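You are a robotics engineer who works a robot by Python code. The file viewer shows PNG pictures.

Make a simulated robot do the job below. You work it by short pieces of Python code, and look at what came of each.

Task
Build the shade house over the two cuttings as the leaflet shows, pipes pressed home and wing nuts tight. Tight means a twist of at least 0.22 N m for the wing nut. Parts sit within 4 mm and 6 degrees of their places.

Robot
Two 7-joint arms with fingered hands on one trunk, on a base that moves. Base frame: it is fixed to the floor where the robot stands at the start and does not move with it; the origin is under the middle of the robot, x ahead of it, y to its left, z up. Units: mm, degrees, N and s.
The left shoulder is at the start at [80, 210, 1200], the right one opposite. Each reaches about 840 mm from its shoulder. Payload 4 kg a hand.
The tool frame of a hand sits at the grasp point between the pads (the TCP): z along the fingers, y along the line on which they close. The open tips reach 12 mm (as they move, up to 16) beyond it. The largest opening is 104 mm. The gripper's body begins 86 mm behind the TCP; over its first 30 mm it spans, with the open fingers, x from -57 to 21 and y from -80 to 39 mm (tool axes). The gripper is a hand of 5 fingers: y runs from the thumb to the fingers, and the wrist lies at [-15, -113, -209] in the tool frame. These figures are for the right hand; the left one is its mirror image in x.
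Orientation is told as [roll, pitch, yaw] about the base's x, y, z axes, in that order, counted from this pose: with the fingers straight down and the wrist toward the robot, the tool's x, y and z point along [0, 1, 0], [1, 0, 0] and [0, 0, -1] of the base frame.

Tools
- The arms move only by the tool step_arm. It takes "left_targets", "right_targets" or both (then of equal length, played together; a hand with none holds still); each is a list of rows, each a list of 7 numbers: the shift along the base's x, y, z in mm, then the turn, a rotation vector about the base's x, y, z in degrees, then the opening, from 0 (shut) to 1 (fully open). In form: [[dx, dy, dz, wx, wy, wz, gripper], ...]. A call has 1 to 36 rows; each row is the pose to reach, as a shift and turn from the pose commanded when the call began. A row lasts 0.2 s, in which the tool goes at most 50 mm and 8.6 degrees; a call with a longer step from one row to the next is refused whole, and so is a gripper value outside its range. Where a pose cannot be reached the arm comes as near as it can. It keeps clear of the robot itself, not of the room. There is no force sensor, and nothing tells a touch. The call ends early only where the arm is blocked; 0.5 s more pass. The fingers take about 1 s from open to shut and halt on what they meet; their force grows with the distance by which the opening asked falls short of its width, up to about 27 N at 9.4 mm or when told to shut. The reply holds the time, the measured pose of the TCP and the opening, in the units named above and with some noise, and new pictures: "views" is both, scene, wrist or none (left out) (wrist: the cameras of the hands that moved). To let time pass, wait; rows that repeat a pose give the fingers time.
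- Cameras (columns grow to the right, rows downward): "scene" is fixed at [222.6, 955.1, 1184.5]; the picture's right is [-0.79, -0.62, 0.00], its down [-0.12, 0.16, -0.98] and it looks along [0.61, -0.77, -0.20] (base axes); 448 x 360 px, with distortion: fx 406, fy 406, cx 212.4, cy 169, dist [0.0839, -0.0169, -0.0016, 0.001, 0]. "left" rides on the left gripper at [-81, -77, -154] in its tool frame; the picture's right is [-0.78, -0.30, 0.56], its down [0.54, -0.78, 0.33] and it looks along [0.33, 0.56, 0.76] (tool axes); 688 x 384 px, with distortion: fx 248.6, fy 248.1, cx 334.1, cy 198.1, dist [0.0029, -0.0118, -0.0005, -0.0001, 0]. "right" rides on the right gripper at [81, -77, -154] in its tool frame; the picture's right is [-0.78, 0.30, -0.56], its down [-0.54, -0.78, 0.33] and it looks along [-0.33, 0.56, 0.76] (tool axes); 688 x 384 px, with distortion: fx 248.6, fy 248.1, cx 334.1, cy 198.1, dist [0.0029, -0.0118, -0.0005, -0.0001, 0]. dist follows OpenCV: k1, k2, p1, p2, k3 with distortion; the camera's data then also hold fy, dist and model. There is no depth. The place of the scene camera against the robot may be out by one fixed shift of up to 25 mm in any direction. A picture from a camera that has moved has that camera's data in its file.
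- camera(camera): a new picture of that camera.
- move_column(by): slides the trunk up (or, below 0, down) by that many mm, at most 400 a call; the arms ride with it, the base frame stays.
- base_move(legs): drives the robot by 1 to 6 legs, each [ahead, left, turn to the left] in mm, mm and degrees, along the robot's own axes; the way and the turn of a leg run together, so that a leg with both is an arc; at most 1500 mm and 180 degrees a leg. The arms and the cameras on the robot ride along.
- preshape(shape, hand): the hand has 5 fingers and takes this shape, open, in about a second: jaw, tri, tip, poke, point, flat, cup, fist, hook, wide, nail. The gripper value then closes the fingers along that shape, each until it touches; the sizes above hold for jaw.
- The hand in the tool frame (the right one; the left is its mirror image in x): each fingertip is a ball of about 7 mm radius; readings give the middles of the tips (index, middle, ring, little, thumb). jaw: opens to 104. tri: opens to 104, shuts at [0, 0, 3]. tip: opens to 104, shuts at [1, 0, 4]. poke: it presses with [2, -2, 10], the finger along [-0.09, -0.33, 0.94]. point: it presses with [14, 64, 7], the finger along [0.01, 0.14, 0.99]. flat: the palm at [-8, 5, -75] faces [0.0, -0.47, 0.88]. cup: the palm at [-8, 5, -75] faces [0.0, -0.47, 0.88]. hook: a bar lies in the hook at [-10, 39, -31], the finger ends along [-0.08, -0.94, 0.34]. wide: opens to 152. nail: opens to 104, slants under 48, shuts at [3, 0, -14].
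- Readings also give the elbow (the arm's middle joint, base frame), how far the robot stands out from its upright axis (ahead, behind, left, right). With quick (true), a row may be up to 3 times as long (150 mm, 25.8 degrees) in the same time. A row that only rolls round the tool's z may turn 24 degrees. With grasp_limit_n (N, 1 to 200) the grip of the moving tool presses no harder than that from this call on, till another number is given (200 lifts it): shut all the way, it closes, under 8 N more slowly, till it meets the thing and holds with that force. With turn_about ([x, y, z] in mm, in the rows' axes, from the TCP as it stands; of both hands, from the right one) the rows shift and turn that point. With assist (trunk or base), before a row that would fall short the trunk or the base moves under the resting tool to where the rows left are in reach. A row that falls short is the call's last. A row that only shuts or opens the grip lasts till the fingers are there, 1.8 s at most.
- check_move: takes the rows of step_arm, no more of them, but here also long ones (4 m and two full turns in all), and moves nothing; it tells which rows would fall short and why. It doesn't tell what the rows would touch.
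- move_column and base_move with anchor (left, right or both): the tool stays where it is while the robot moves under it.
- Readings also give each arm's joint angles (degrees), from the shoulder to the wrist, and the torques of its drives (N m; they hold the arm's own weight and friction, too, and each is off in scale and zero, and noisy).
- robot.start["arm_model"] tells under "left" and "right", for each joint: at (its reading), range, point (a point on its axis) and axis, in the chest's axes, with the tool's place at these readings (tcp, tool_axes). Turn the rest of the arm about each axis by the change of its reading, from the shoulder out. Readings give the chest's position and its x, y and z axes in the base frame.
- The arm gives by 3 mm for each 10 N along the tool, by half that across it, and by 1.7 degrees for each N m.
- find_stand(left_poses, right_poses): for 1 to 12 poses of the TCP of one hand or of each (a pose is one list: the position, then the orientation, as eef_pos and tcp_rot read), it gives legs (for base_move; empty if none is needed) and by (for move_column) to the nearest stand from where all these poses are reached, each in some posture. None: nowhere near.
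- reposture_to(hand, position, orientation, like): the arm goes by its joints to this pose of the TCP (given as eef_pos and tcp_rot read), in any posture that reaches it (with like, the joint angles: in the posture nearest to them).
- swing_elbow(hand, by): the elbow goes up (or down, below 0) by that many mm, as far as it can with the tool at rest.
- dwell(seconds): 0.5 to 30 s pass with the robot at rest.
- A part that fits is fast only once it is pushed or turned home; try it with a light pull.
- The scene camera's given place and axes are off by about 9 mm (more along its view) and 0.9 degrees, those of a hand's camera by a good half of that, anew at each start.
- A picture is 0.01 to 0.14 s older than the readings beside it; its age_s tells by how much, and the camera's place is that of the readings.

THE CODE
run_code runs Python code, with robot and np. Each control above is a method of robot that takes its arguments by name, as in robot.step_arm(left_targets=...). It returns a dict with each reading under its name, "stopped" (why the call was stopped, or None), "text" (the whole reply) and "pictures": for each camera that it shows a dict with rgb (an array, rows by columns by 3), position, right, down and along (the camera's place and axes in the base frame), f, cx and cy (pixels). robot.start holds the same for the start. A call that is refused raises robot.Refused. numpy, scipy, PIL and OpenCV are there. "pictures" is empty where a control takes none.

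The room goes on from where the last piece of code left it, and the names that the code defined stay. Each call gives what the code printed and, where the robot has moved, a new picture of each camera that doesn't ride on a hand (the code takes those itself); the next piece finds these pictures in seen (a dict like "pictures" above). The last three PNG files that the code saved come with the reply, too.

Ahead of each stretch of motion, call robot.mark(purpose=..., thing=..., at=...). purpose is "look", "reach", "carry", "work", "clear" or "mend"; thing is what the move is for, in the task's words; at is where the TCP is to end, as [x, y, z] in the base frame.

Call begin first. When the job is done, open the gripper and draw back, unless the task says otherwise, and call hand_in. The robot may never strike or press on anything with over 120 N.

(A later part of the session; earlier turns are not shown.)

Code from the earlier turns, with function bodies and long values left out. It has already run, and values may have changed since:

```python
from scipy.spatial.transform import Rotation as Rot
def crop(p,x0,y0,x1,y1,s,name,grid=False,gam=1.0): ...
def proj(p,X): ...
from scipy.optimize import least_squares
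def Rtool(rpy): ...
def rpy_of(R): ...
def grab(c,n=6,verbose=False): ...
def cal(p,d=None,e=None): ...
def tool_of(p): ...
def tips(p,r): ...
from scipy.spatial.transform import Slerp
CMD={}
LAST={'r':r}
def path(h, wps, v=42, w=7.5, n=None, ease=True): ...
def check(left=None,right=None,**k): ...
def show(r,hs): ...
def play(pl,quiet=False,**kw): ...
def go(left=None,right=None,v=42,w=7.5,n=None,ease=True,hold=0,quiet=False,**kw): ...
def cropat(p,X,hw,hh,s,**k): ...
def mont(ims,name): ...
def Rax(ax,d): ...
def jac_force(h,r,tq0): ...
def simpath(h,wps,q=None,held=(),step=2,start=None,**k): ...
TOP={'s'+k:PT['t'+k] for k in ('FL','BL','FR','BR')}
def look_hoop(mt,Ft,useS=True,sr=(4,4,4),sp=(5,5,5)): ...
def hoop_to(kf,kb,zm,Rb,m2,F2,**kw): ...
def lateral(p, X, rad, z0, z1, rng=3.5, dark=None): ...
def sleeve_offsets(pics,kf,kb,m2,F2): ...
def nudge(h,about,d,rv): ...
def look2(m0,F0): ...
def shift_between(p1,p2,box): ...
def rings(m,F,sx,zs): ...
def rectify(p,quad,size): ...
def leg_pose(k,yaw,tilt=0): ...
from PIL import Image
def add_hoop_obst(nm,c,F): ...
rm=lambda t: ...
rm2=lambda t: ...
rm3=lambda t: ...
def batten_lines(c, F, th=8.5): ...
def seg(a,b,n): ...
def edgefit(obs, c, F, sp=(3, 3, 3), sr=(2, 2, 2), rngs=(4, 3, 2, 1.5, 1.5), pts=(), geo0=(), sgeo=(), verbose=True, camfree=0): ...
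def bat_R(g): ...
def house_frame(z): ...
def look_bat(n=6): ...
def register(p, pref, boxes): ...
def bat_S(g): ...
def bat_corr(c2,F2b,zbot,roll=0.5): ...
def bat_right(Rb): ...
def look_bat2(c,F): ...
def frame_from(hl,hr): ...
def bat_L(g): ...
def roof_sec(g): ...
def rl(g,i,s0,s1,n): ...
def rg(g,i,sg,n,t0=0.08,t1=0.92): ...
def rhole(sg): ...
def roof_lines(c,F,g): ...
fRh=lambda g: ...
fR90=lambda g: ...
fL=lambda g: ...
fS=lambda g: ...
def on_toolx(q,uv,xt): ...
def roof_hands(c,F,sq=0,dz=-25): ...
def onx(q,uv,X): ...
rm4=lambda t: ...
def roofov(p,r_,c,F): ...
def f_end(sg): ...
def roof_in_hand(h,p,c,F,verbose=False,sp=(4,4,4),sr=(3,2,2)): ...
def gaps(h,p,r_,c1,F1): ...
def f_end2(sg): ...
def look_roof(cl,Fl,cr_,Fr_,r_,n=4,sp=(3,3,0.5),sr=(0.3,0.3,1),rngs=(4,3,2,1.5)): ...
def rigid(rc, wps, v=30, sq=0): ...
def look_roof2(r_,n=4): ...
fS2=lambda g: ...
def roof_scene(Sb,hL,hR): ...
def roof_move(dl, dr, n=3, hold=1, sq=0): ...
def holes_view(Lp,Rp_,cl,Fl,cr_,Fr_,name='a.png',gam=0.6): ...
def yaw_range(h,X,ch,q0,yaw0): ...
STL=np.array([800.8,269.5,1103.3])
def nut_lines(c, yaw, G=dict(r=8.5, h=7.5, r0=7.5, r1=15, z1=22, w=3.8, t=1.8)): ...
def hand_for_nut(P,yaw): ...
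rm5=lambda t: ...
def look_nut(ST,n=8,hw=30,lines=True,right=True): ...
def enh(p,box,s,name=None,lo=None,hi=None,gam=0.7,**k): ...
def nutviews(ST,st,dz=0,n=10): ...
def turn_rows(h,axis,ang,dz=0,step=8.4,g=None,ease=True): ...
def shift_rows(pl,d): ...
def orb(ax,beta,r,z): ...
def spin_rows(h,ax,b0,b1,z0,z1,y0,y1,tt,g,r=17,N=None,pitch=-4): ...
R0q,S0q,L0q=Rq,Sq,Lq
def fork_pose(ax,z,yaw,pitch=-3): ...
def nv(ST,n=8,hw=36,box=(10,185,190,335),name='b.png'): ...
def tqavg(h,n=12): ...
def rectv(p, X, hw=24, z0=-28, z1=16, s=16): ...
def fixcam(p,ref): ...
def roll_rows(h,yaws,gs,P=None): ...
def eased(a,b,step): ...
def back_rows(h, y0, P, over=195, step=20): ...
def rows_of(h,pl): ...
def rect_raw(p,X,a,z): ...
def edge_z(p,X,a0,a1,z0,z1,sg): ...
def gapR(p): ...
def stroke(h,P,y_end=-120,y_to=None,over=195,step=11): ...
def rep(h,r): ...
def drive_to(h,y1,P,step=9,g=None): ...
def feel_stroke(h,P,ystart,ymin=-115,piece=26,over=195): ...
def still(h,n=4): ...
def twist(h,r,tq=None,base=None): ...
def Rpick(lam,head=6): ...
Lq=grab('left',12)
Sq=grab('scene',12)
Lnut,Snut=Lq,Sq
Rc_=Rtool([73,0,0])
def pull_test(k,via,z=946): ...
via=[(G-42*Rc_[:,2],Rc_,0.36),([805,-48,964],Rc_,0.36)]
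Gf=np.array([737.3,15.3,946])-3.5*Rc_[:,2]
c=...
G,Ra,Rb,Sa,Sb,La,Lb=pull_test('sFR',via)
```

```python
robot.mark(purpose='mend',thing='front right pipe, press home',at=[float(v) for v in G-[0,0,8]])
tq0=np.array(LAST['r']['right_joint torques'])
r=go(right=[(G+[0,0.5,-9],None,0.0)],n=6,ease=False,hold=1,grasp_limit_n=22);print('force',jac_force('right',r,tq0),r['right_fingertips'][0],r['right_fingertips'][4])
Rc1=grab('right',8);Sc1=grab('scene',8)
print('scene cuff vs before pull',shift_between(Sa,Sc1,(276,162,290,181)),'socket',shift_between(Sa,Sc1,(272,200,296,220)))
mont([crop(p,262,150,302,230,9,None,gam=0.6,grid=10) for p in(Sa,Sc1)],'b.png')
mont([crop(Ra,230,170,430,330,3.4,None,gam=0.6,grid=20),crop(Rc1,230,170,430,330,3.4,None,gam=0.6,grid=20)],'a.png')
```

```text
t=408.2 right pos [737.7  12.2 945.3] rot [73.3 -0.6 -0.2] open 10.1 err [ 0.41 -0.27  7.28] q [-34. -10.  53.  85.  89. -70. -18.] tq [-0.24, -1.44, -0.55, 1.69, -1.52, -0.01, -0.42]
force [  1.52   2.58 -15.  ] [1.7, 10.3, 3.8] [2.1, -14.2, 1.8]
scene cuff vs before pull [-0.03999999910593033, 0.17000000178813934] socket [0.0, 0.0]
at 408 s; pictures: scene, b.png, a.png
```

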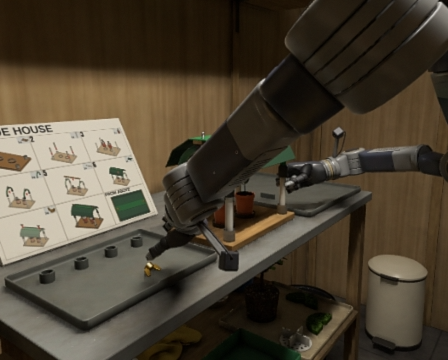

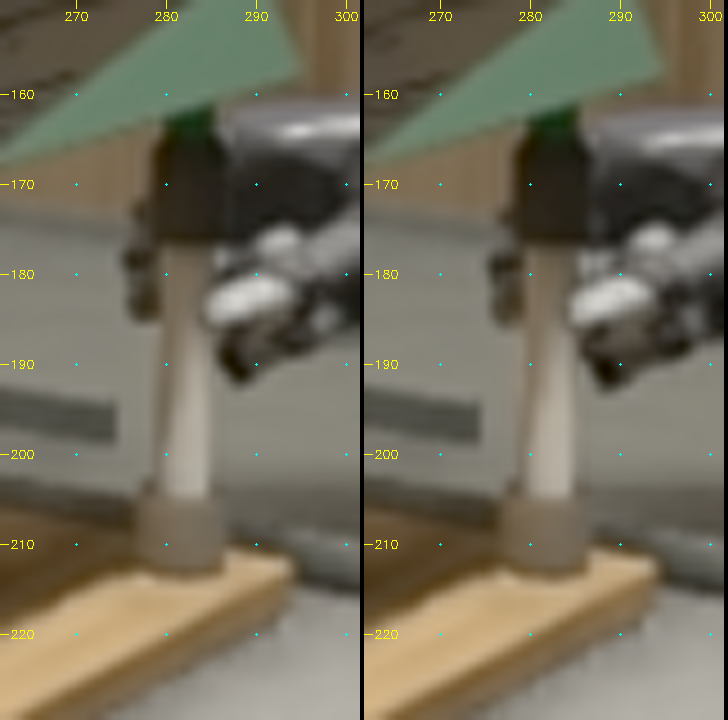

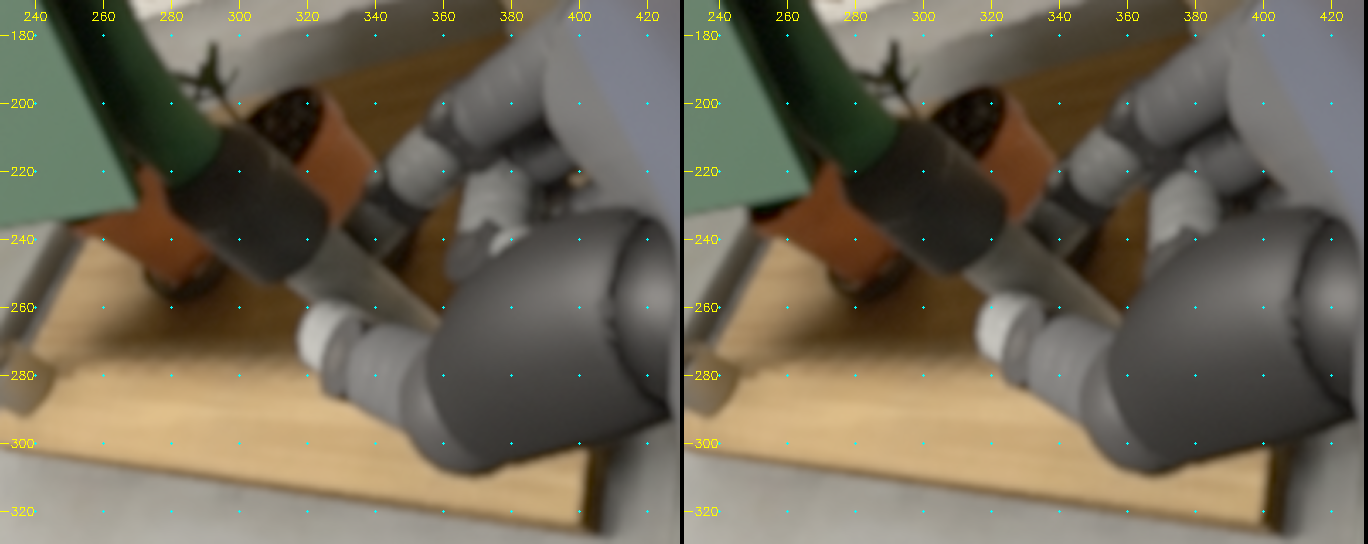

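```python
r=go(right=[(G+[0,0.5,4.5],None,0.0)],n=4,ease=False);print('force',jac_force('right',r,tq0),r['right_fingertips'][0],r['right_fingertips'][4])
Rc2=grab('right',8);Sc2=grab('scene',8)
print('scene cuff vs before pull',shift_between(Sa,Sc2,(276,162,290,181)),'socket',shift_between(Sa,Sc2,(272,200,296,220)))
mont([crop(p,262,150,302,230,9,None,gam=0.6,grid=10) for p in(Sa,Sc2)],'b.png')
print({k:globals()[k] for k in('s','s2') if k in globals()})
```

```text
t=409.5 right pos [736.6  12.4 950.9] rot [72.8  0.   0. ] open 10.0 err [-0.69 -0.07 -0.62] q [-34. -11.  53.  88.  88. -70. -16.] tq [0.19, 3.68, 0.6, 9.19, 2.92, -0.36, 0.32]
force [-1.11 -0.24  6.35] [1.2, 10.3, 3.8] [-0.9, -14.1, 2.1]
scene cuff vs before pull [-0.2199999988079071, -0.9800000190734863] socket [-0.1899999976158142, -0.5099999904632568]
{'s': 90, 's2': array([730.87, 266.73, 892.8 ])}
at 409 s; pictures: scene, b.png
```

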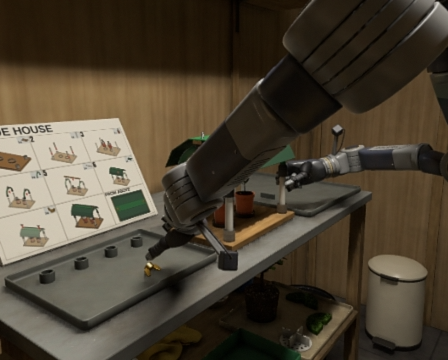

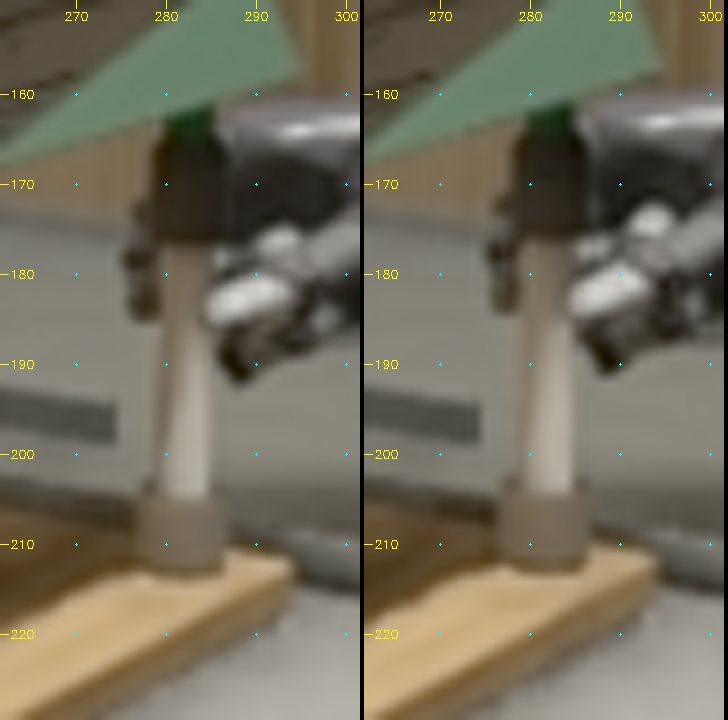

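```python
robot.mark(purpose='clear',thing='front right pipe',at=[float(v) for v in G-60*Rc_[:,2]])
r=go(right=[(G+[0,0.5,-1.5],None,0.0)],n=2,ease=False,quiet=True)
r=go(right=[(None,None,0.36),(G-60*Rc_[:,2],None,0.4)],n=5,grasp_limit_n=27)
Lq=grab('left',16);Sq=grab('scene',16)
print('scene cuff vs before',shift_between(S0q,Sq,(276,162,290,181)),'socket',shift_between(S0q,Sq,(272,200,296,220)))
WING=np.array([[8.5,2.5],[16,6],[19,20.3],[11.5,21],[6.5,9.6]]);HH=9.6;WT=1.65
def nutm(c,F):
    # F columns: across the wings' faces, along the wings, up
    L=[c+np.array([[tx,s*a,b] for a,b in WING])@F.T for s in(1,-1) for tx in(-WT,WT)]
    return dict(lines=L,circ=[(c,8.5,F[:,2]),(c+F[:,2]*HH,8.5,F[:,2]),(c+F[:,2]*HH,2.7,F[:,2])])
up=np.array([-0.88,-0.09,-0.47]);up/=np.linalg.norm(up);yv=np.array([-0.1,1,0]);yv-=up*(yv@up);yv/=np.linalg.norm(yv);F0=np.array([np.cross(yv,up),yv,up]).T;c0=np.array([779,466.5,867.4]);print(F0[:,0])
sx=np.sign(F0[2,0])*WT
PTS=[(Lq,[sx,-19,20.3],(380.5,228.3)),(Lq,[sx,-11.5,21],(384,233.5)),(Lq,[sx,11.5,21],(394.5,257.3)),(Lq,[sx,19,20.3],(397.5,264.7)),(Lq,[sx,16,6],(385.7,268.7)),(Lq,[sx,-16,6],(371.3,238)),(Lq,[0,0,HH],(381.3,251.3)),(Sq,[0,15.2,20.6],(148.7,275.3)),(Sq,[0,-15.2,20.6],(158,268.5))]
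def f(v):
    F=Rot.from_rotvec(np.radians(v[3:])).as_matrix()@F0;c=c0+v[:3];e=[(proj(cal(p),c+F@np.array(X,float))-uv)/(0.7 if p is Lq else 1.0) for p,X,uv in PTS]
    low=[(c+F@np.array([-sx,s*11.5,21]))[2]-855.4 for s in(1,-1)]+[(c+F@np.array([-np.sign(sx)*8.5,0,HH]))[2]-855.4]
    return np.concatenate(e+[np.array(low)/1.0,[(low[0]-low[1])/0.1,(low[0]-low[2])/0.2]])
s_=least_squares(f,np.zeros(6));v=s_.x;FN=Rot.from_rotvec(np.radians(v[3:])).as_matrix()@F0;cN=c0+v[:3];print(cN,FN.round(3).tolist(),s_.fun.round(1))
mont([cropat(Lq,cN+FN[:,2]*10,30,30,11,gam=0.6,grid=5,**nutm(cN,FN)),cropat(Sq,cN+FN[:,2]*10,15,15,21,gam=0.6,grid=5,**nutm(cN,FN))],'b.png')
```

```text
t=412.1 right pos [735.7 -46.6 965.8] rot [73.1 -0.1 -0.1] open 40.0 err [-1.59 -1.2   1.23] q [-28.   1.  70.  84.  75. -92. -16.] tq [0.32, 3.27, 0.02, 6.02, 1.14, -0.32, -0.03]
scene cuff vs before [-0.1599999964237213, 0.2800000011920929] socket [-0.18000000715255737, 0.029999999329447746]
[-0.47 -0.05  0.88]
[779.04 465.79 867.07] [[-0.511, -0.127, -0.85], [-0.066, 0.992, -0.109], [0.857, 0.0, -0.515]] [-0.6 -1.2 -0.2  0.6  0.2 -0.9  0.5  0.5 -1.2  1.1 -0.   0.4  0.5  0.1  0.3 -0.3  1.3  0.2 -0.6 -0.6 -0.6  0.   0. ]
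at 412 s; pictures: scene, b.png
```

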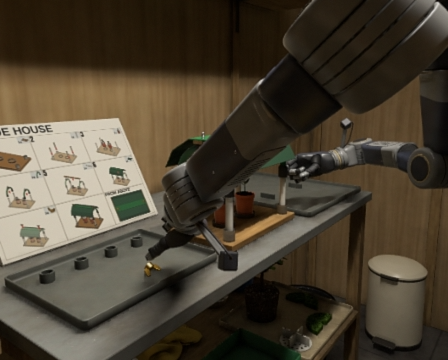

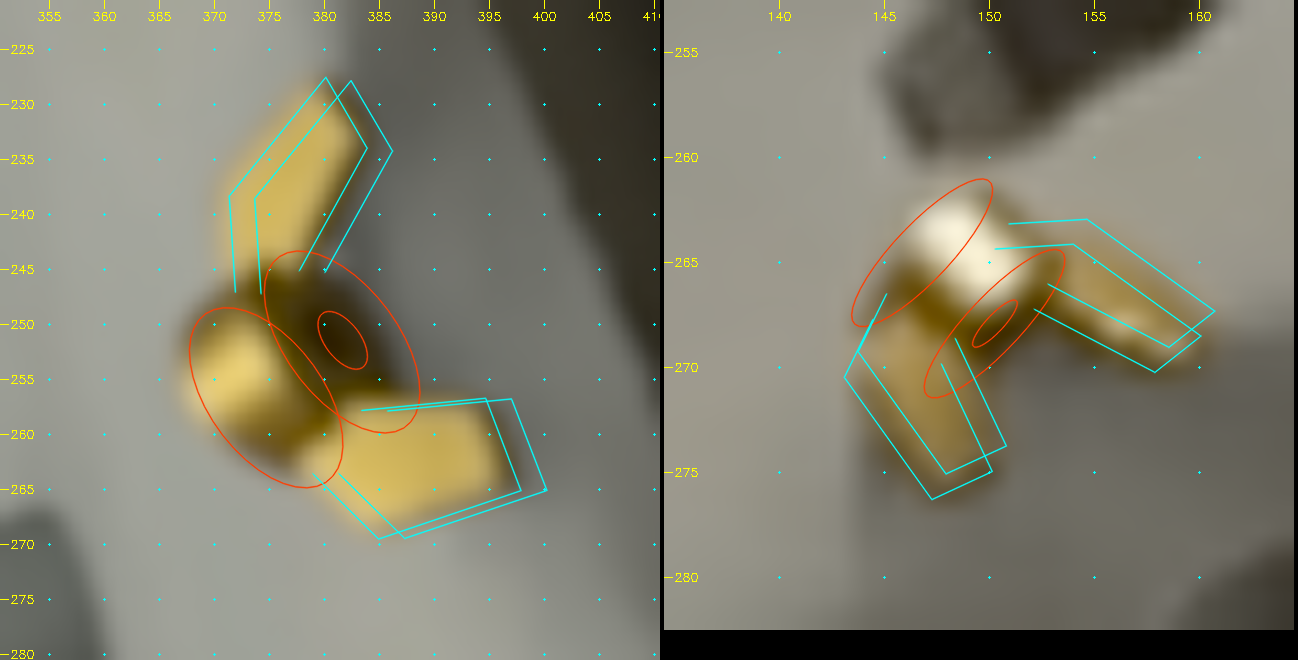

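```python
PTS=[(Lnut if p is Lq else p,X,uv) for p,X,uv in PTS];Lq_=Lq;Lq=Lnut
s_=least_squares(f,np.zeros(6));v=s_.x;FN=Rot.from_rotvec(np.radians(v[3:])).as_matrix()@F0;cN=c0+v[:3];print(cN,FN.round(3).tolist());Lq=Lq_
head=np.degrees(np.arctan2(-FN[0,1],FN[1,1]));RP=Rpick(49,head);TM=np.array([-0.3,-0.8,3.6])
PIN=cN+FN[:,2]*9.5+FN[:,0]*1.2;GP=PIN-RP@TM;print(head,PIN,GP)
OFFL=np.array([0.6,2.2,1.2])
robot.mark(purpose='reach',thing='tipped wing nut on the tray',at=[float(v) for v in GP])
r=go(left=[(GP-OFFL+[-8,0,18],RP,0.48),(GP-OFFL+[0,0,4],RP,0.46)],n=6)
Lq=grab('left',14);Sq=grab('scene',14);T=tips(Lq,r);print(T[0],T[4],(T[0]+T[4])/2-PIN,r['left_fingertips'][0],r['left_fingertips'][4])
def tipc(T): return [(T[0],7,None),(T[4],7,None)]
k=nutm(cN,FN);k['circ']=k['circ']+tipc(T)
mont([cropat(Lq,cN+FN[:,2]*10,40,55,8,gam=0.6,grid=5,**k),cropat(Sq,cN+FN[:,2]*10,22,22,18,gam=0.6,grid=5,**k)],'b.png')
```

```text
[780.07 465.51 867.24] [[-0.511, -0.124, -0.851], [-0.064, 0.992, -0.106], [0.857, -0.0, -0.515]]
7.118065474215006 [771.38 464.42 863.38] [768.97 463.31 865.97]
t=414.4 left pos [769.3 462.1 870.8] rot [ 49.2  -0.1 -83. ] open 48.5 err [0.93 0.99 2.03] q [  94.   62. -129.   85.  -25.   23.    6.] tq [0.4, 9.01, 3.67, 3.61, 0.32, 0.36, 0.03]
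[775.85 433.19 868.83] [766.63 495.73 869.21] [-0.14  0.04  5.64] [0.3, 31.4, 3.6] [-0.3, -31.8, 2.2]
at 414 s; pictures: scene, b.png
```

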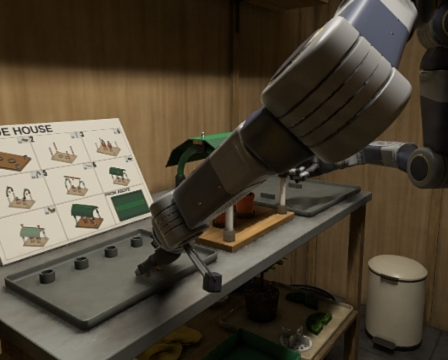

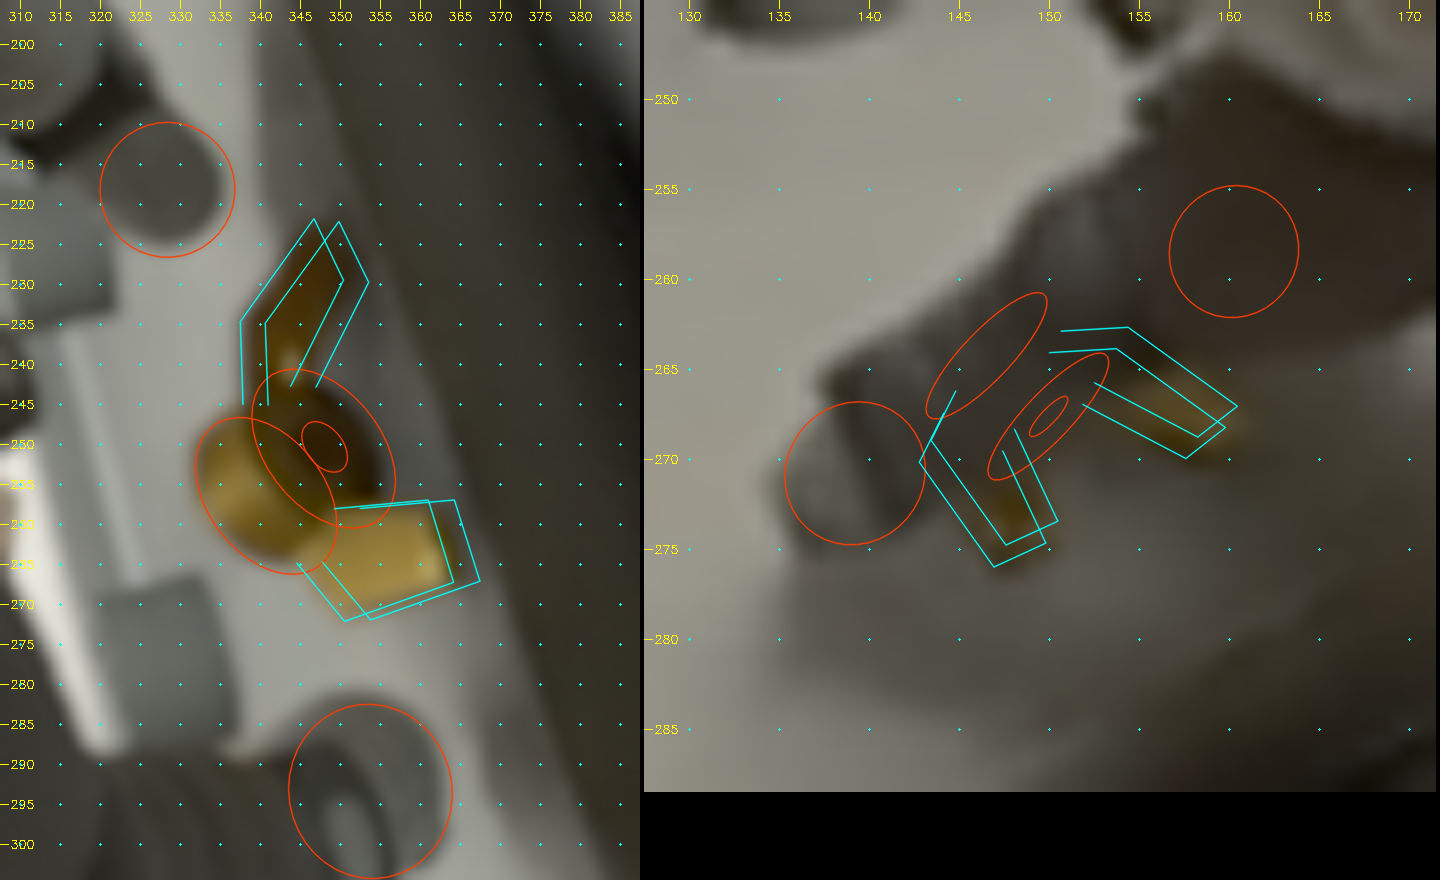

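```python
tq0=np.array(r['left_joint torques'])
r=go(left=[(CMD['left'][0]+[0.2,0,-5.6],None,0.39)],n=3);print(jac_force('left',r,tq0))
r=go(left=[(None,None,0.0)],n=1,grasp_limit_n=7);print(r['left_fingertips'][0],r['left_fingertips'][4],jac_force('left',r,tq0))
Lq=grab('left',14);Sq=grab('scene',14);T=tips(Lq,r);print(T[0],T[4],(T[0]+T[4])/2-PIN)
k=nutm(cN,FN);k['circ']=k['circ']+tipc(T)
mont([cropat(Lq,cN+FN[:,2]*10,40,50,8,gam=0.5,grid=5,**k),cropat(Lq,cN+FN[:,2]*10,40,50,8,gam=0.5,grid=5)],'b.png')
Lgrip=Lq
```

```text
t=415.4 left pos [769.5 461.8 865.3] rot [ 49.2   0.  -83. ] open 37.8 err [0.93 0.69 2.13] q [  94.   61. -129.   84.  -25.   23.    6.] tq [-0.51, 8.05, 3.3, 2.76, 0.38, 0.21, 0.16]
[ 4.17 -1.01 -4.98]
t=416.1 left pos [769.6 461.8 865.2] rot [ 49.2   0.  -83. ] open 25.6 err [1.03 0.69 2.03] q [  94.   61. -129.   84.  -25.   23.    6.] tq [0.02, 8.21, 3.37, 2.96, 0.35, 0.34, 0.09]
[-0.3, 22.2, 4.9] [1.5, -22.7, 3.0] [ 2.52 -0.64 -3.41]
[775.62 440.67 860.09] [769.8  485.19 862.67] [ 1.34 -1.49 -2.  ]
at 416 s; pictures: scene, b.png
```

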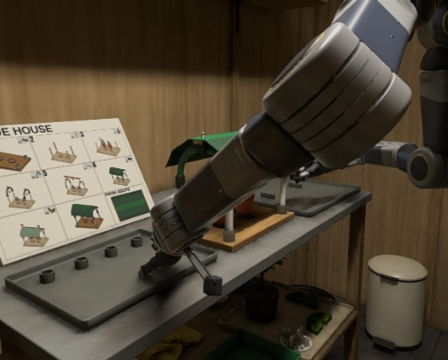

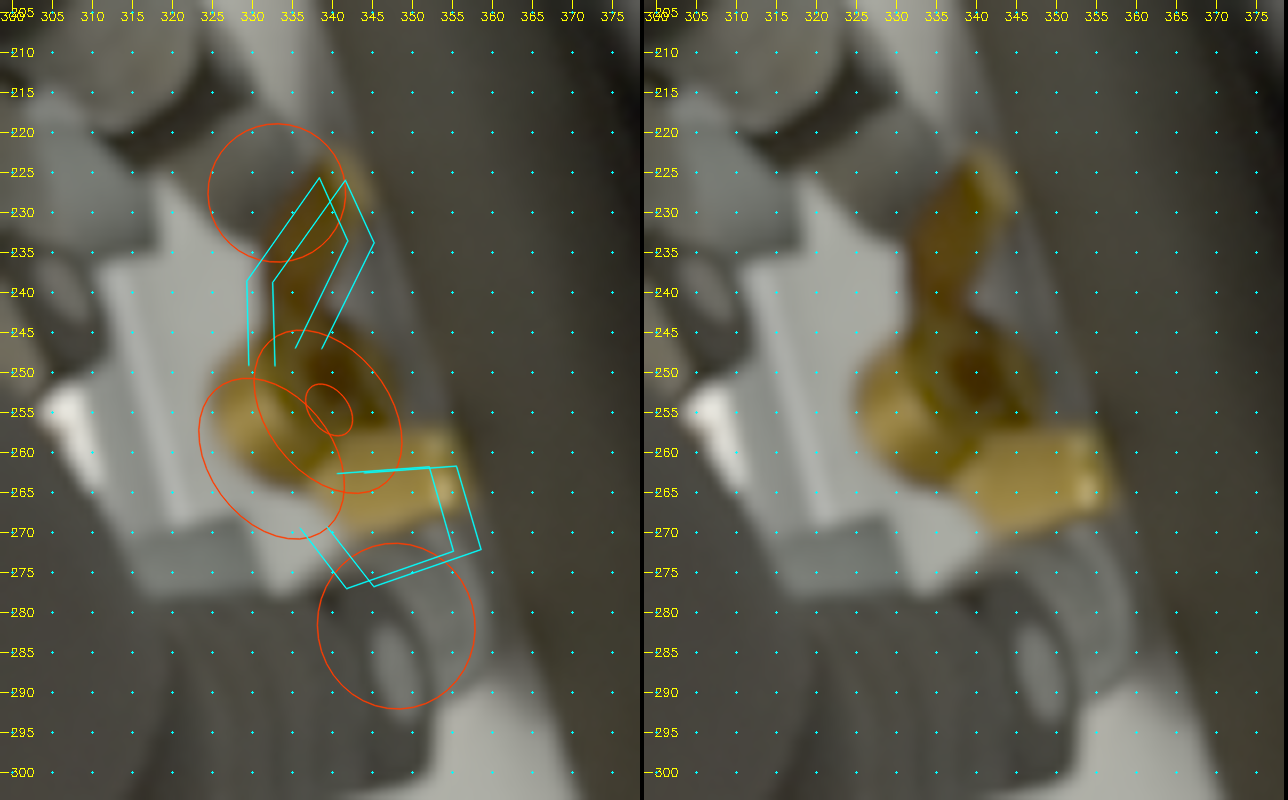

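```python
robot.mark(purpose='carry',thing='wing nut for the left stud',at=[801,273,1120])
x0=CMD['left'][0]
r=play({'left':[(x0+[0,0,z],RP,0.0) for z in(3,9,17,24)]},grasp_limit_n=10);print(r['left_fingertips'][0],r['left_fingertips'][4])
Lq=grab('left',14);Sq=grab('scene',14);T=tips(Lq,r);Llift=Lq
mont([crop(Lgrip,305,210,375,300,8,None,gam=0.5,grid=5),crop(Lq,305,210,375,300,8,None,gam=0.5,grid=5)],'b.png')
Image.fromarray(cropat(Sq,(T[0]+T[4])/2,24,24,16,gam=0.5,grid=5)).save('a.png')
```

```text
t=417.3 left pos [769.5 462.6 887.1] rot [ 49.1  -0.2 -83. ] open 27.1 err [ 0.93  1.49 -0.07] q [  94.   66. -129.   88.  -24.   21.    8.] tq [0.19, 8.46, 4.24, 3.23, 0.39, 0.5, 0.03]
[0.3, 20.9, 4.7] [0.0, -21.4, 2.4]
at 417 s; pictures: scene, b.png, a.png
```

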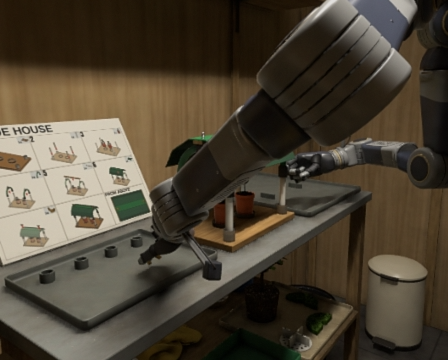

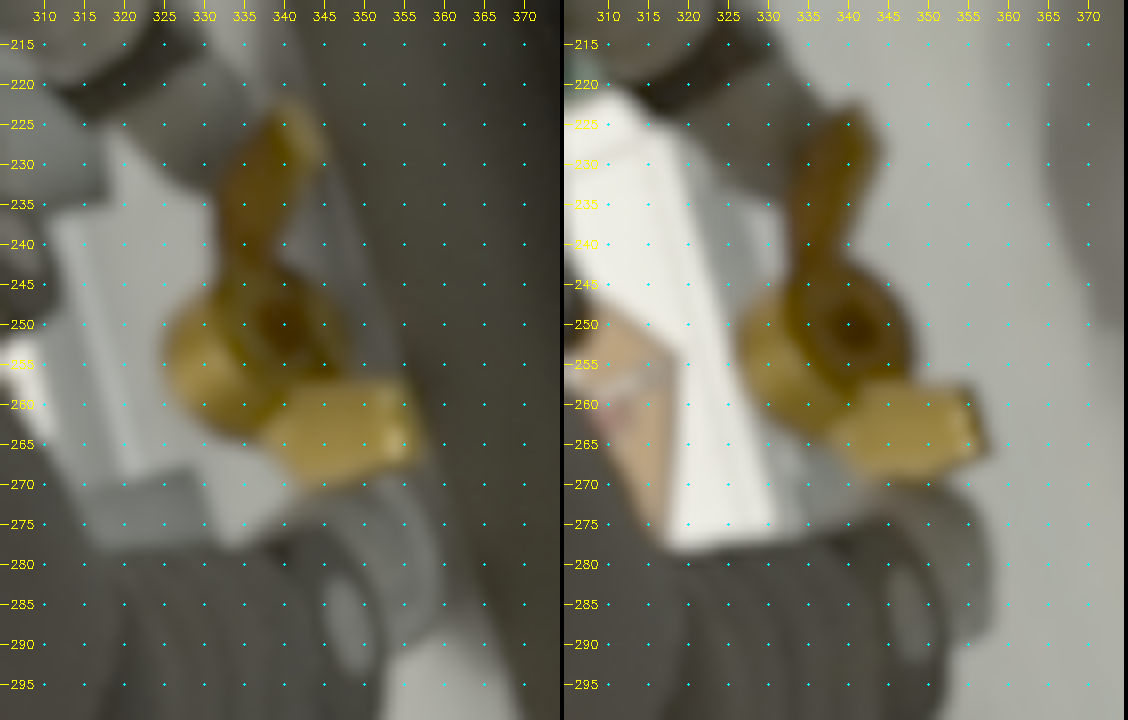

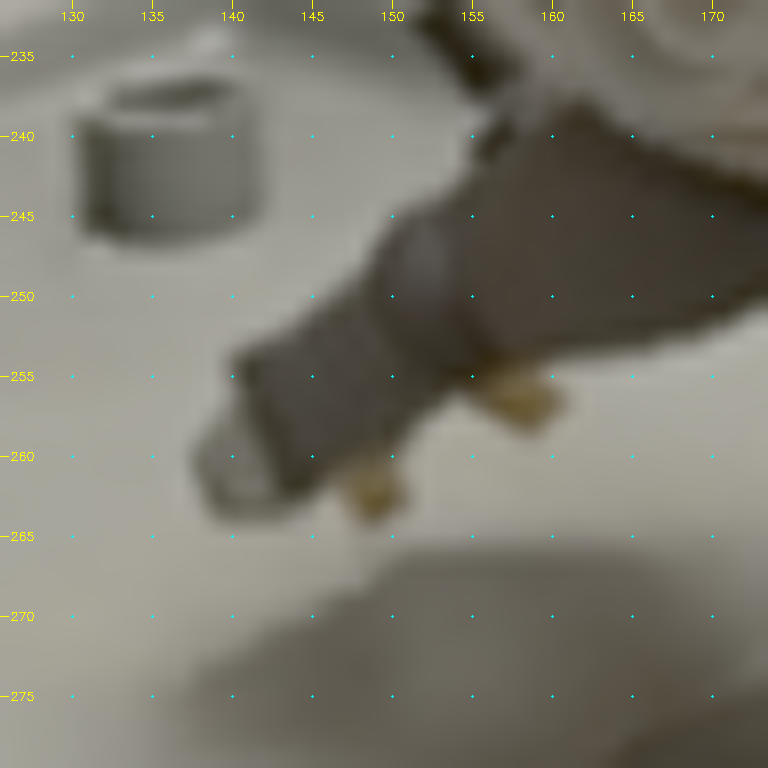

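```python
WING=np.array([[8,2.4],[15.2,5.6],[18.2,19.2],[11,20],[6.2,9.2]]);HH=9.2;HR=8.2
def nutm(c,F):
    L=[c+np.array([[tx,s*a,b] for a,b in WING])@F.T for s in(1,-1) for tx in(-WT,WT)]
    return dict(lines=L,circ=[(c,HR,F[:,2]),(c+F[:,2]*HH,HR,F[:,2]),(c+F[:,2]*HH,2.7,F[:,2])])
xg,Rg=tool_of(Lgrip);nt0=Rg.T@(cN-xg)+[0,1.5,0];nR0=Rg.T@FN;print(nt0,nR0.round(3).tolist())
def nut_edges(q,c,F):
    # visible outline parts in the nut's frame: near faces of the wings, top rim, near half of the lower rim
    d=F.T@(q['position']-c);sx=np.sign(d[0])*WT;L=[]
    for s in(1,-1):
        W=np.array([[sx,s*a,b] for a,b in WING])
        for i,j in((1,2),(2,3),(3,4)): L.append(W[i]+np.linspace(0.2,0.8,5)[:,None]*(W[j]-W[i]))
    a0=np.arctan2(d[1],d[0]);t=a0+np.linspace(-1.3,0.3,9)*np.sign(d[0]*d[1]) if False else a0+np.linspace(-1.2,1.2,13)
    L.append(np.c_[HR*np.cos(t),HR*np.sin(t),0*t]);t=a0+np.pi+np.linspace(-1.2,1.2,13);L.append(np.c_[HR*np.cos(t),HR*np.sin(t),0*t+HH]);return L
x,R=tool_of(Llift);c1=x+R@nt0;F1=R@nR0
Image.fromarray(cropat(Llift,c1+F1[:,2]*10,32,36,13,gam=0.5,grid=5,**nutm(c1,F1))).save('a.png')
Image.fromarray(cropat(Llift,c1+F1[:,2]*10,32,36,13,gam=0.5,grid=5)).save('b.png')
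RF=Rax('z',0)@np.array([[0,1,0],[-1,0,0],[0,0,1.]]).T
for sgn in(1,-1):
    Ft=np.array([[0,sgn,0],[-sgn,0,0],[0,0,1.]]).T;print(rpy_of(Ft@nR0.T))
```

```text
[10.02 -0.39  5.88] [[0.311, 0.0, -0.95], [0.0, -1.0, -0.0], [-0.95, -0.0, -0.311]]
[-71.86   0.01   0.02]
[ -71.86    0.01 -179.98]
at 417 s; pictures: a.png, b.png
```

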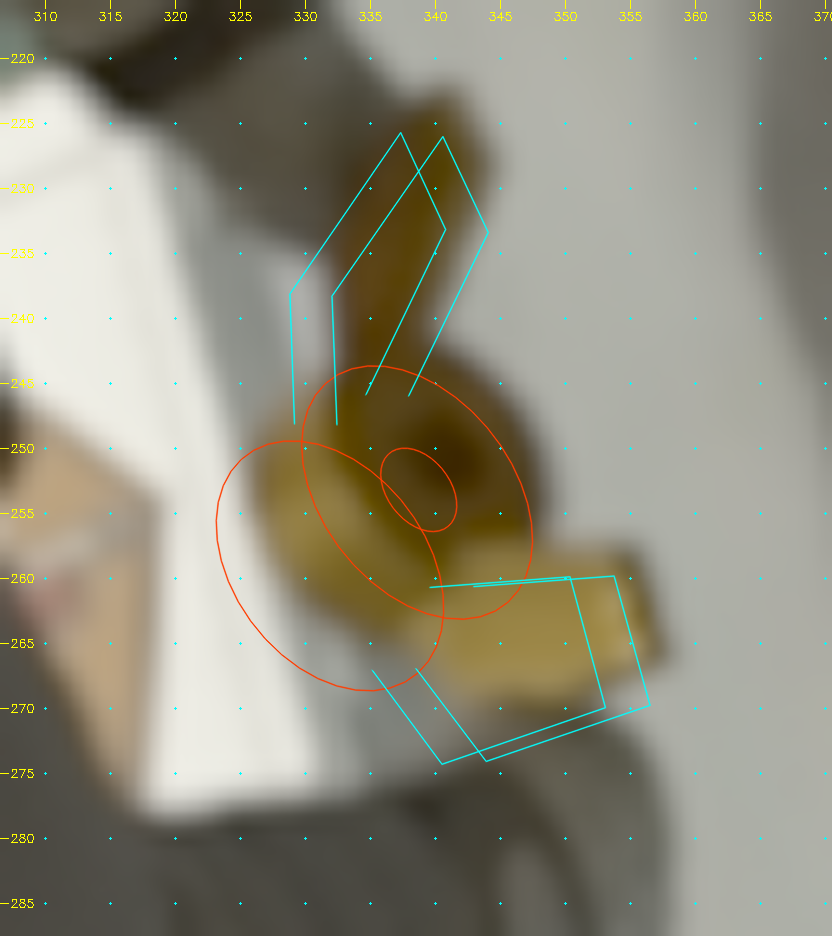

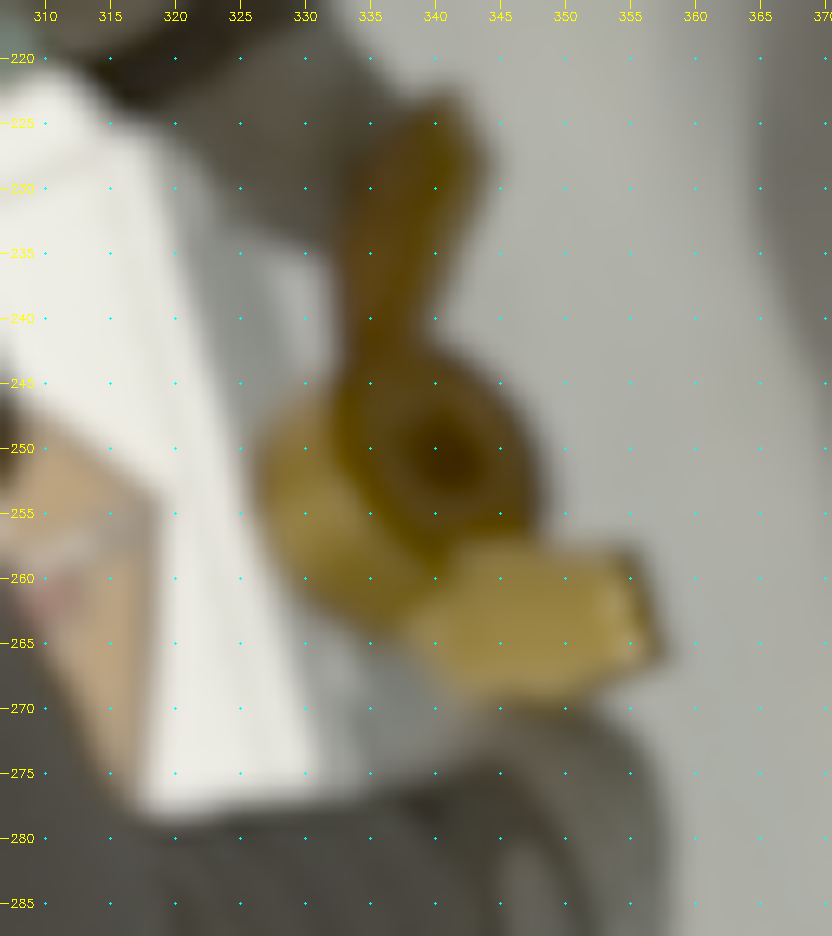

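```python
RFin=Rtool([-72,0,0]);sl_=Slerp([0,1],Rot.from_matrix([RP,RFin]))
W1=[([772,462,915],sl_(0.22).as_matrix(),0),([780,450,955],sl_(0.6).as_matrix(),0)]
W2=[([792,395,1018],RFin,0)]
q=simpath('left',W1+W2,w=7)
check(left=W1+W2,w=7)
r=go(left=W1,w=7);print(r['left_fingertips'][0],r['left_fingertips'][4])
Lq=grab('left',10)
mont([crop(Llift,305,210,375,300,8,None,gam=0.5,grid=5),crop(Lq,305,210,375,300,8,None,gam=0.5,grid=5)],'b.png')
```

```text
0 [769. 461. 891.] [  93.   67. -129.   88.  -22.   22.   12.] 0 elbow [ 376.  631. 1214.] clear 18 hand10 table
2 [770. 462. 904.] [  88.   72. -129.   87.  -15.   25.   24.] 0 elbow [ 397.  641. 1240.] clear 37 hand10 table
4 [772. 462. 916.] [  85.   76. -130.   84.   -8.   30.   36.] 0 elbow [ 416.  645. 1261.] clear 48 hand9 table
6 [774. 461. 927.] [  82.   79. -131.   81.   -2.   35.   47.] 0 elbow [ 433.  647. 1275.] clear 57 hand9 table
8 [776. 458. 936.] [  79.   80. -132.   77.    3.   40.   58.] 0 elbow [ 448.  646. 1283.] clear 66 hand9 table
10 [778. 454. 947.] [  76.   81. -133.   74.    8.   45.   69.] 0 elbow [ 461.  644. 1287.] clear 75 hand9 table
12 [781. 448. 959.] [  74.   81. -135.   71.   12.   49.   80.] 0 elbow [ 471.  642. 1289.] clear 86 hand9 table
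14 [783. 439. 973.] [  73.   81. -136.   70.   17.   52.   91.] 0 elbow [ 478.  641. 1290.] clear 99 hand9 table
16 [786. 425. 988.] [  72.   82. -137.   71.   21.   53.  101.] 0 elbow [ 482.  640. 1290.] clear 105 hand5 table
18 [ 790.  409. 1005.] [  72.   82. -138.   73.   26.   52.  111.] 0 elbow [ 483.  639. 1292.] clear 107 hand5 table
20 [ 792.  395. 1018.] [  72.   82. -138.   76.   30.   51.  117.] 0 elbow [ 483.  640. 1293.] clear 109 hand5 table
21 rows: every row is in reach
left fingertips at the last pose, as now bent (base frame): [[814.0, 393.0, 1018.0], [790.0, 452.0, 1028.0], [788.0, 464.0, 1015.0], [786.0, 472.0, 1007.0], [771.0, 393.0, 1019.0]]
t=420.3 left pos [781.  452.1 957.2] rot [-25.5 -23.7 -30.5] open 27.1 err [1.  2.1 2.2] q [  76.   81. -132.   73.    8.   47.   79.] tq [0.24, 11.76, 3.97, 1.15, 0.76, 0.69, 0.07]
[0.3, 20.9, 4.7] [0.0, -21.4, 2.4]
at 420 s; pictures: scene, b.png
```

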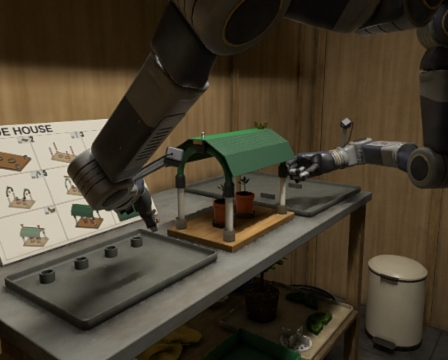

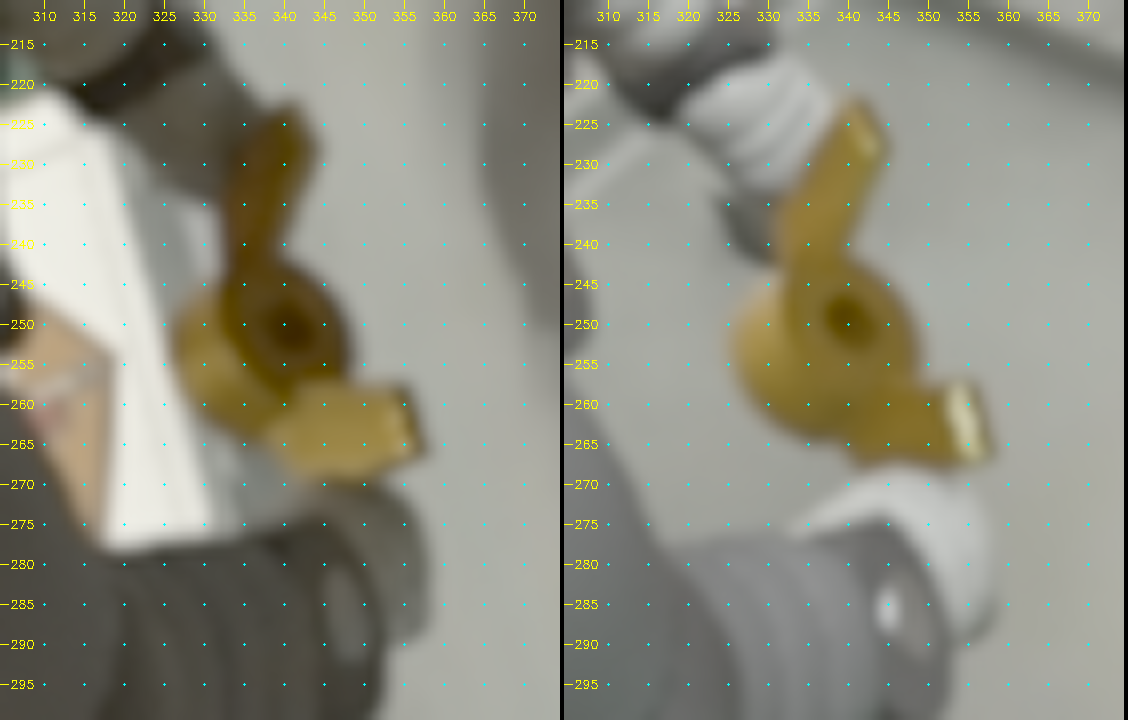

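```python
WR=[([738,-62,1000],Rtool([60,0,6]),0.4),([745,-65,1038],Rtool([36,0,20]),0.4)]
check(left=W2,right=WR,w=7)
r=go(left=W2,right=WR,w=7)
c0=np.array(r['chest position']);r=robot.move_column(by=117);LAST['r']=r;dzc=r['chest position'][2]-c0[2];print(r['stopped'],r['chest position'],dzc)
for h in CMD: CMD[h][0]=CMD[h][0]+[0,0,117]
show(r,['left','right'])
nt1=nt0+[-1.3,1.5,0.8]
TH_=np.array([801.3,270,1115])-RFin@nt1-[1,2,1.5];print(TH_)
WL=[([800,315,1134],RFin,0),(TH_,RFin,0)]
WR=[([765,30,1175],Rtool([14,0,36]),0.4),([790,190,1158],Rtool([0,0,48]),0.4)]
simpath('left',WL,v=30);simpath('right',WR);check(left=WL,right=WR,v=35)
Lq=grab('left',6);crop(Lq,0,0,688,384,2,'a.png',gam=0.6,grid=40)
```

```text
9 rows: every row is in reach
left fingertips at the last pose, as now bent (base frame): [[814.0, 393.0, 1018.0], [790.0, 452.0, 1028.0], [788.0, 464.0, 1015.0], [787.0, 473.0, 1006.0], [771.0, 393.0, 1019.0]]
right fingertips at the last pose, as now bent (base frame): [[769.0, -53.0, 1036.0], [752.0, -98.0, 1072.0], [756.0, -116.0, 1069.0], [759.0, -129.0, 1068.0], [718.0, -72.0, 1037.0]]
t=422.5 left pos [ 791.7  396.8 1019.3] rot [-71.8   0.2   0.1] open 27.1 err [-0.3  1.8  1.3] q [  76.   79. -132.   77.   19.   48.  123.] tq [-0.24, 11.6, 4.59, 1.34, 0.64, 0.89, 0.0]
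t=422.5 right pos [ 745.3  -65.  1038.7] rot [36.1  0.1 20. ] open 40.0 err [0.3 0.  0.7] q [   4.   21.   32.  103.   44. -115.  -21.] tq [-0.44, 7.0, -0.28, 4.58, 0.95, 0.4, 0.06]
None [327.8, 143.3, 1437.3] 120.0
t=424.4 left pos [ 792.9  396.2 1135.6] rot [-71.7   0.1   0. ] open 27.1 err [0.9 1.2 0.6] q [  76.   79. -132.   77.   18.   48.  124.] tq [0.37, 11.36, 4.53, 1.78, 0.7, 0.87, 0.01]
t=424.4 right pos [ 745.2  -63.7 1155.8] rot [36.1  0.1 20. ] open 40.0 err [0.2 1.3 0.8] q [   4.   21.   33.  103.   44. -115.  -21.] tq [0.54, 7.78, -0.7, 4.93, 0.87, 0.18, 0.1]
[ 799.19  271.66 1123.85]
0 [ 794.  380. 1135.] [  76.   77. -131.   78.   19.   45.  123.] 0 elbow [ 464.  642. 1385.] clear 99 hand10 batten
2 [ 800.  331. 1134.] [  74.   74. -129.   84.   19.   37.  120.] 0 elbow [ 473.  637. 1370.] clear 60 hand10 batten
4 [ 800.  282. 1127.] [  71.   70. -127.   87.   20.   29.  117.] 0 elbow [ 481.  628. 1346.] clear 28 hand10 stL
5 [ 799.  272. 1124.] [  71.   68. -127.   88.   19.   27.  116.] 0 elbow [ 483.  624. 1338.] clear 19 hand10 stL
0 [ 748.  -54. 1160.] [   2.   21.   30.  104.   42. -114.  -21.] 0 elbow [ 499.  -61. 1152.] clear 82 hand10 batten
2 [ 758.   -6. 1173.] [  -4.   23.   22.  109.   35. -112.  -22.] 0 elbow [ 505.  -53. 1154.] clear 69 hand10 hAstud
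4 [ 769.   52. 1175.] [ -12.   25.   14.  109.   26. -107.  -22.] 0 elbow [ 510.  -41. 1157.] clear 80 hand10 batten
6 [ 781.  127. 1168.] [-21.  27.   6. 105.  18. -99. -19.] 0 elbow [ 515.  -24. 1161.] clear 73 hand10 batten
8 [ 790.  190. 1158.] [-27.  30.   0.  97.  12. -92. -16.] 0 elbow [ 524.   -7. 1168.] clear 63 hand10 batten
10 rows: every row is in reach
left fingertips at the last pose, as now bent (base frame): [[821.0, 270.0, 1124.0], [797.0, 329.0, 1134.0], [795.0, 341.0, 1121.0], [794.0, 350.0, 1111.0], [778.0, 270.0, 1124.0]]
right fingertips at the last pose, as now bent (base frame): [[807.0, 210.0, 1155.0], [793.0, 182.0, 1206.0], [803.0, 168.0, 1214.0], [811.0, 160.0, 1221.0], [771.0, 169.0, 1156.0]]
at 424 s; pictures: scene, a.png
```

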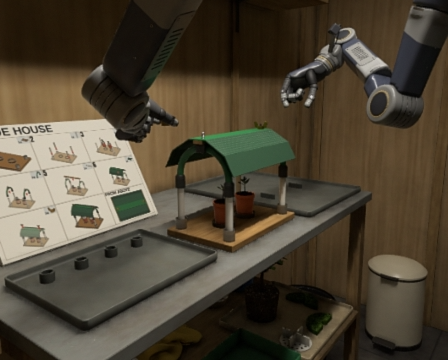

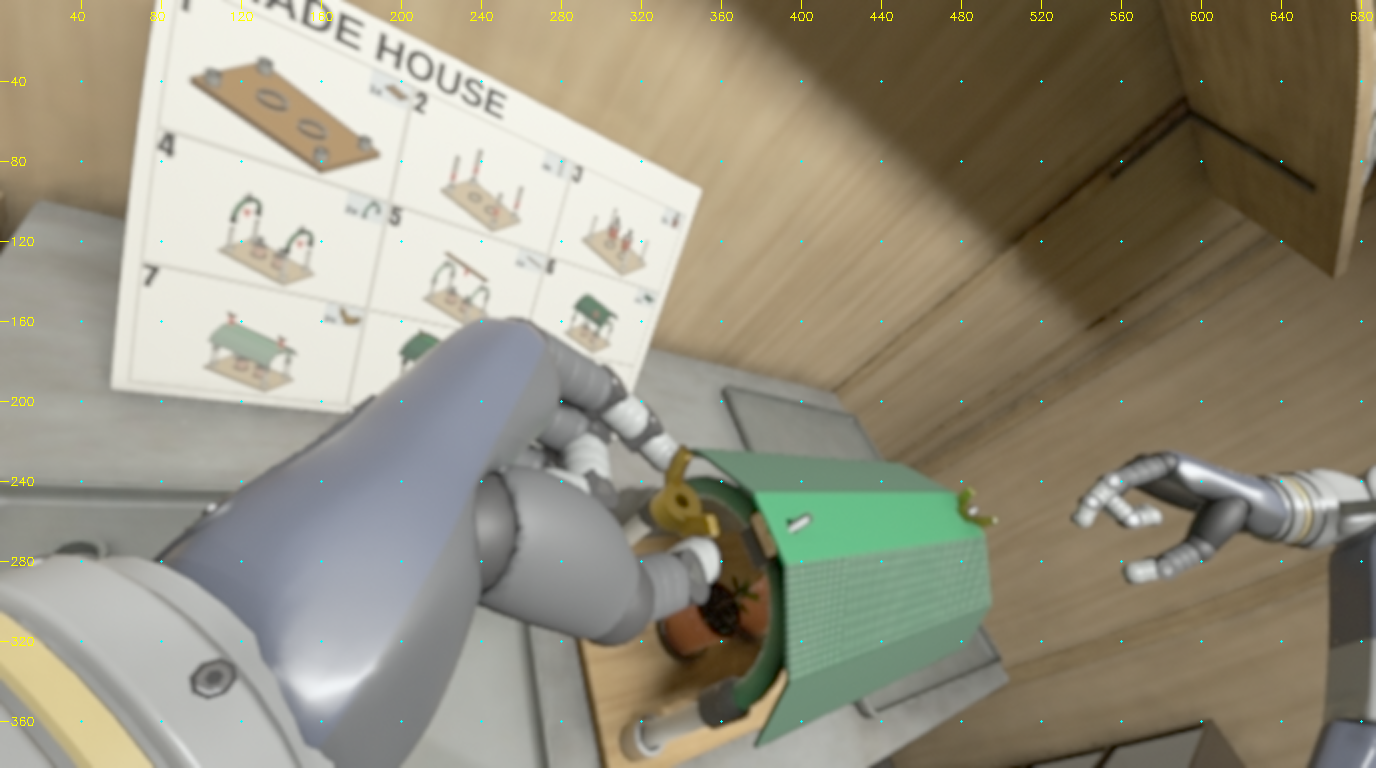

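```python
Lpre=Lq
robot.mark(purpose='carry',thing='wing nut for the left stud',at=[float(v) for v in TH_])
r=go(left=WL,right=WR,v=35)
def views3(n=14): return grab('left',n),grab('right',n),grab('scene',n)
Lq,Rq,Sq=views3();x,R=tool_of(Lq);c1=x+R@nt1;F1=R@nR0;print(c1,F1[:,2])
def show3(c1,F1,ST,hw=34,lines=True):
    k=nutm(c1,F1) if lines else dict(lines=[],circ=[]);k['circ']=k['circ']+([(ST,2.5)] if lines else []);mid=(c1+ST)/2+[0,0,5]
    a=[cropat(Lq,mid,hw,hw,330/hw,gam=0.6,grid=5,**k),cropat(Rq,mid,hw*0.8,hw*0.8,330/hw/0.8,gam=0.6,grid=5,**k)]
    return a,cropat(Sq,mid,18,16,20,gam=0.6,grid=5,**k)
a,s1=show3(c1,F1,STL);b,s0=show3(c1,F1,STL,lines=False);mont(a,'a.png');mont(b,'b.png');mont([s0,s1],'c.png')
```

```text
t=427.0 left pos [ 800.5  273.1 1125.2] rot [-71.7   0.1   0. ] open 27.1 err [1.31 1.44 1.35] q [  71.   69. -127.   89.   20.   26.  116.] tq [0.09, 9.34, 4.21, 2.82, 0.31, 1.14, -0.03]
t=427.0 right pos [ 789.9  189.  1159.4] rot [-0.1  0.  48.3] open 40.6 err [-0.1 -1.   1.4] q [-26.  30.  -1.  98.  13. -93. -16.] tq [0.45, 9.35, 0.6, 5.05, 0.31, 0.83, 0.06]
[ 800.15  269.54 1114.33] [-0. -0.  1.]
at 427 s; pictures: scene, a.png, b.png, c.png
```

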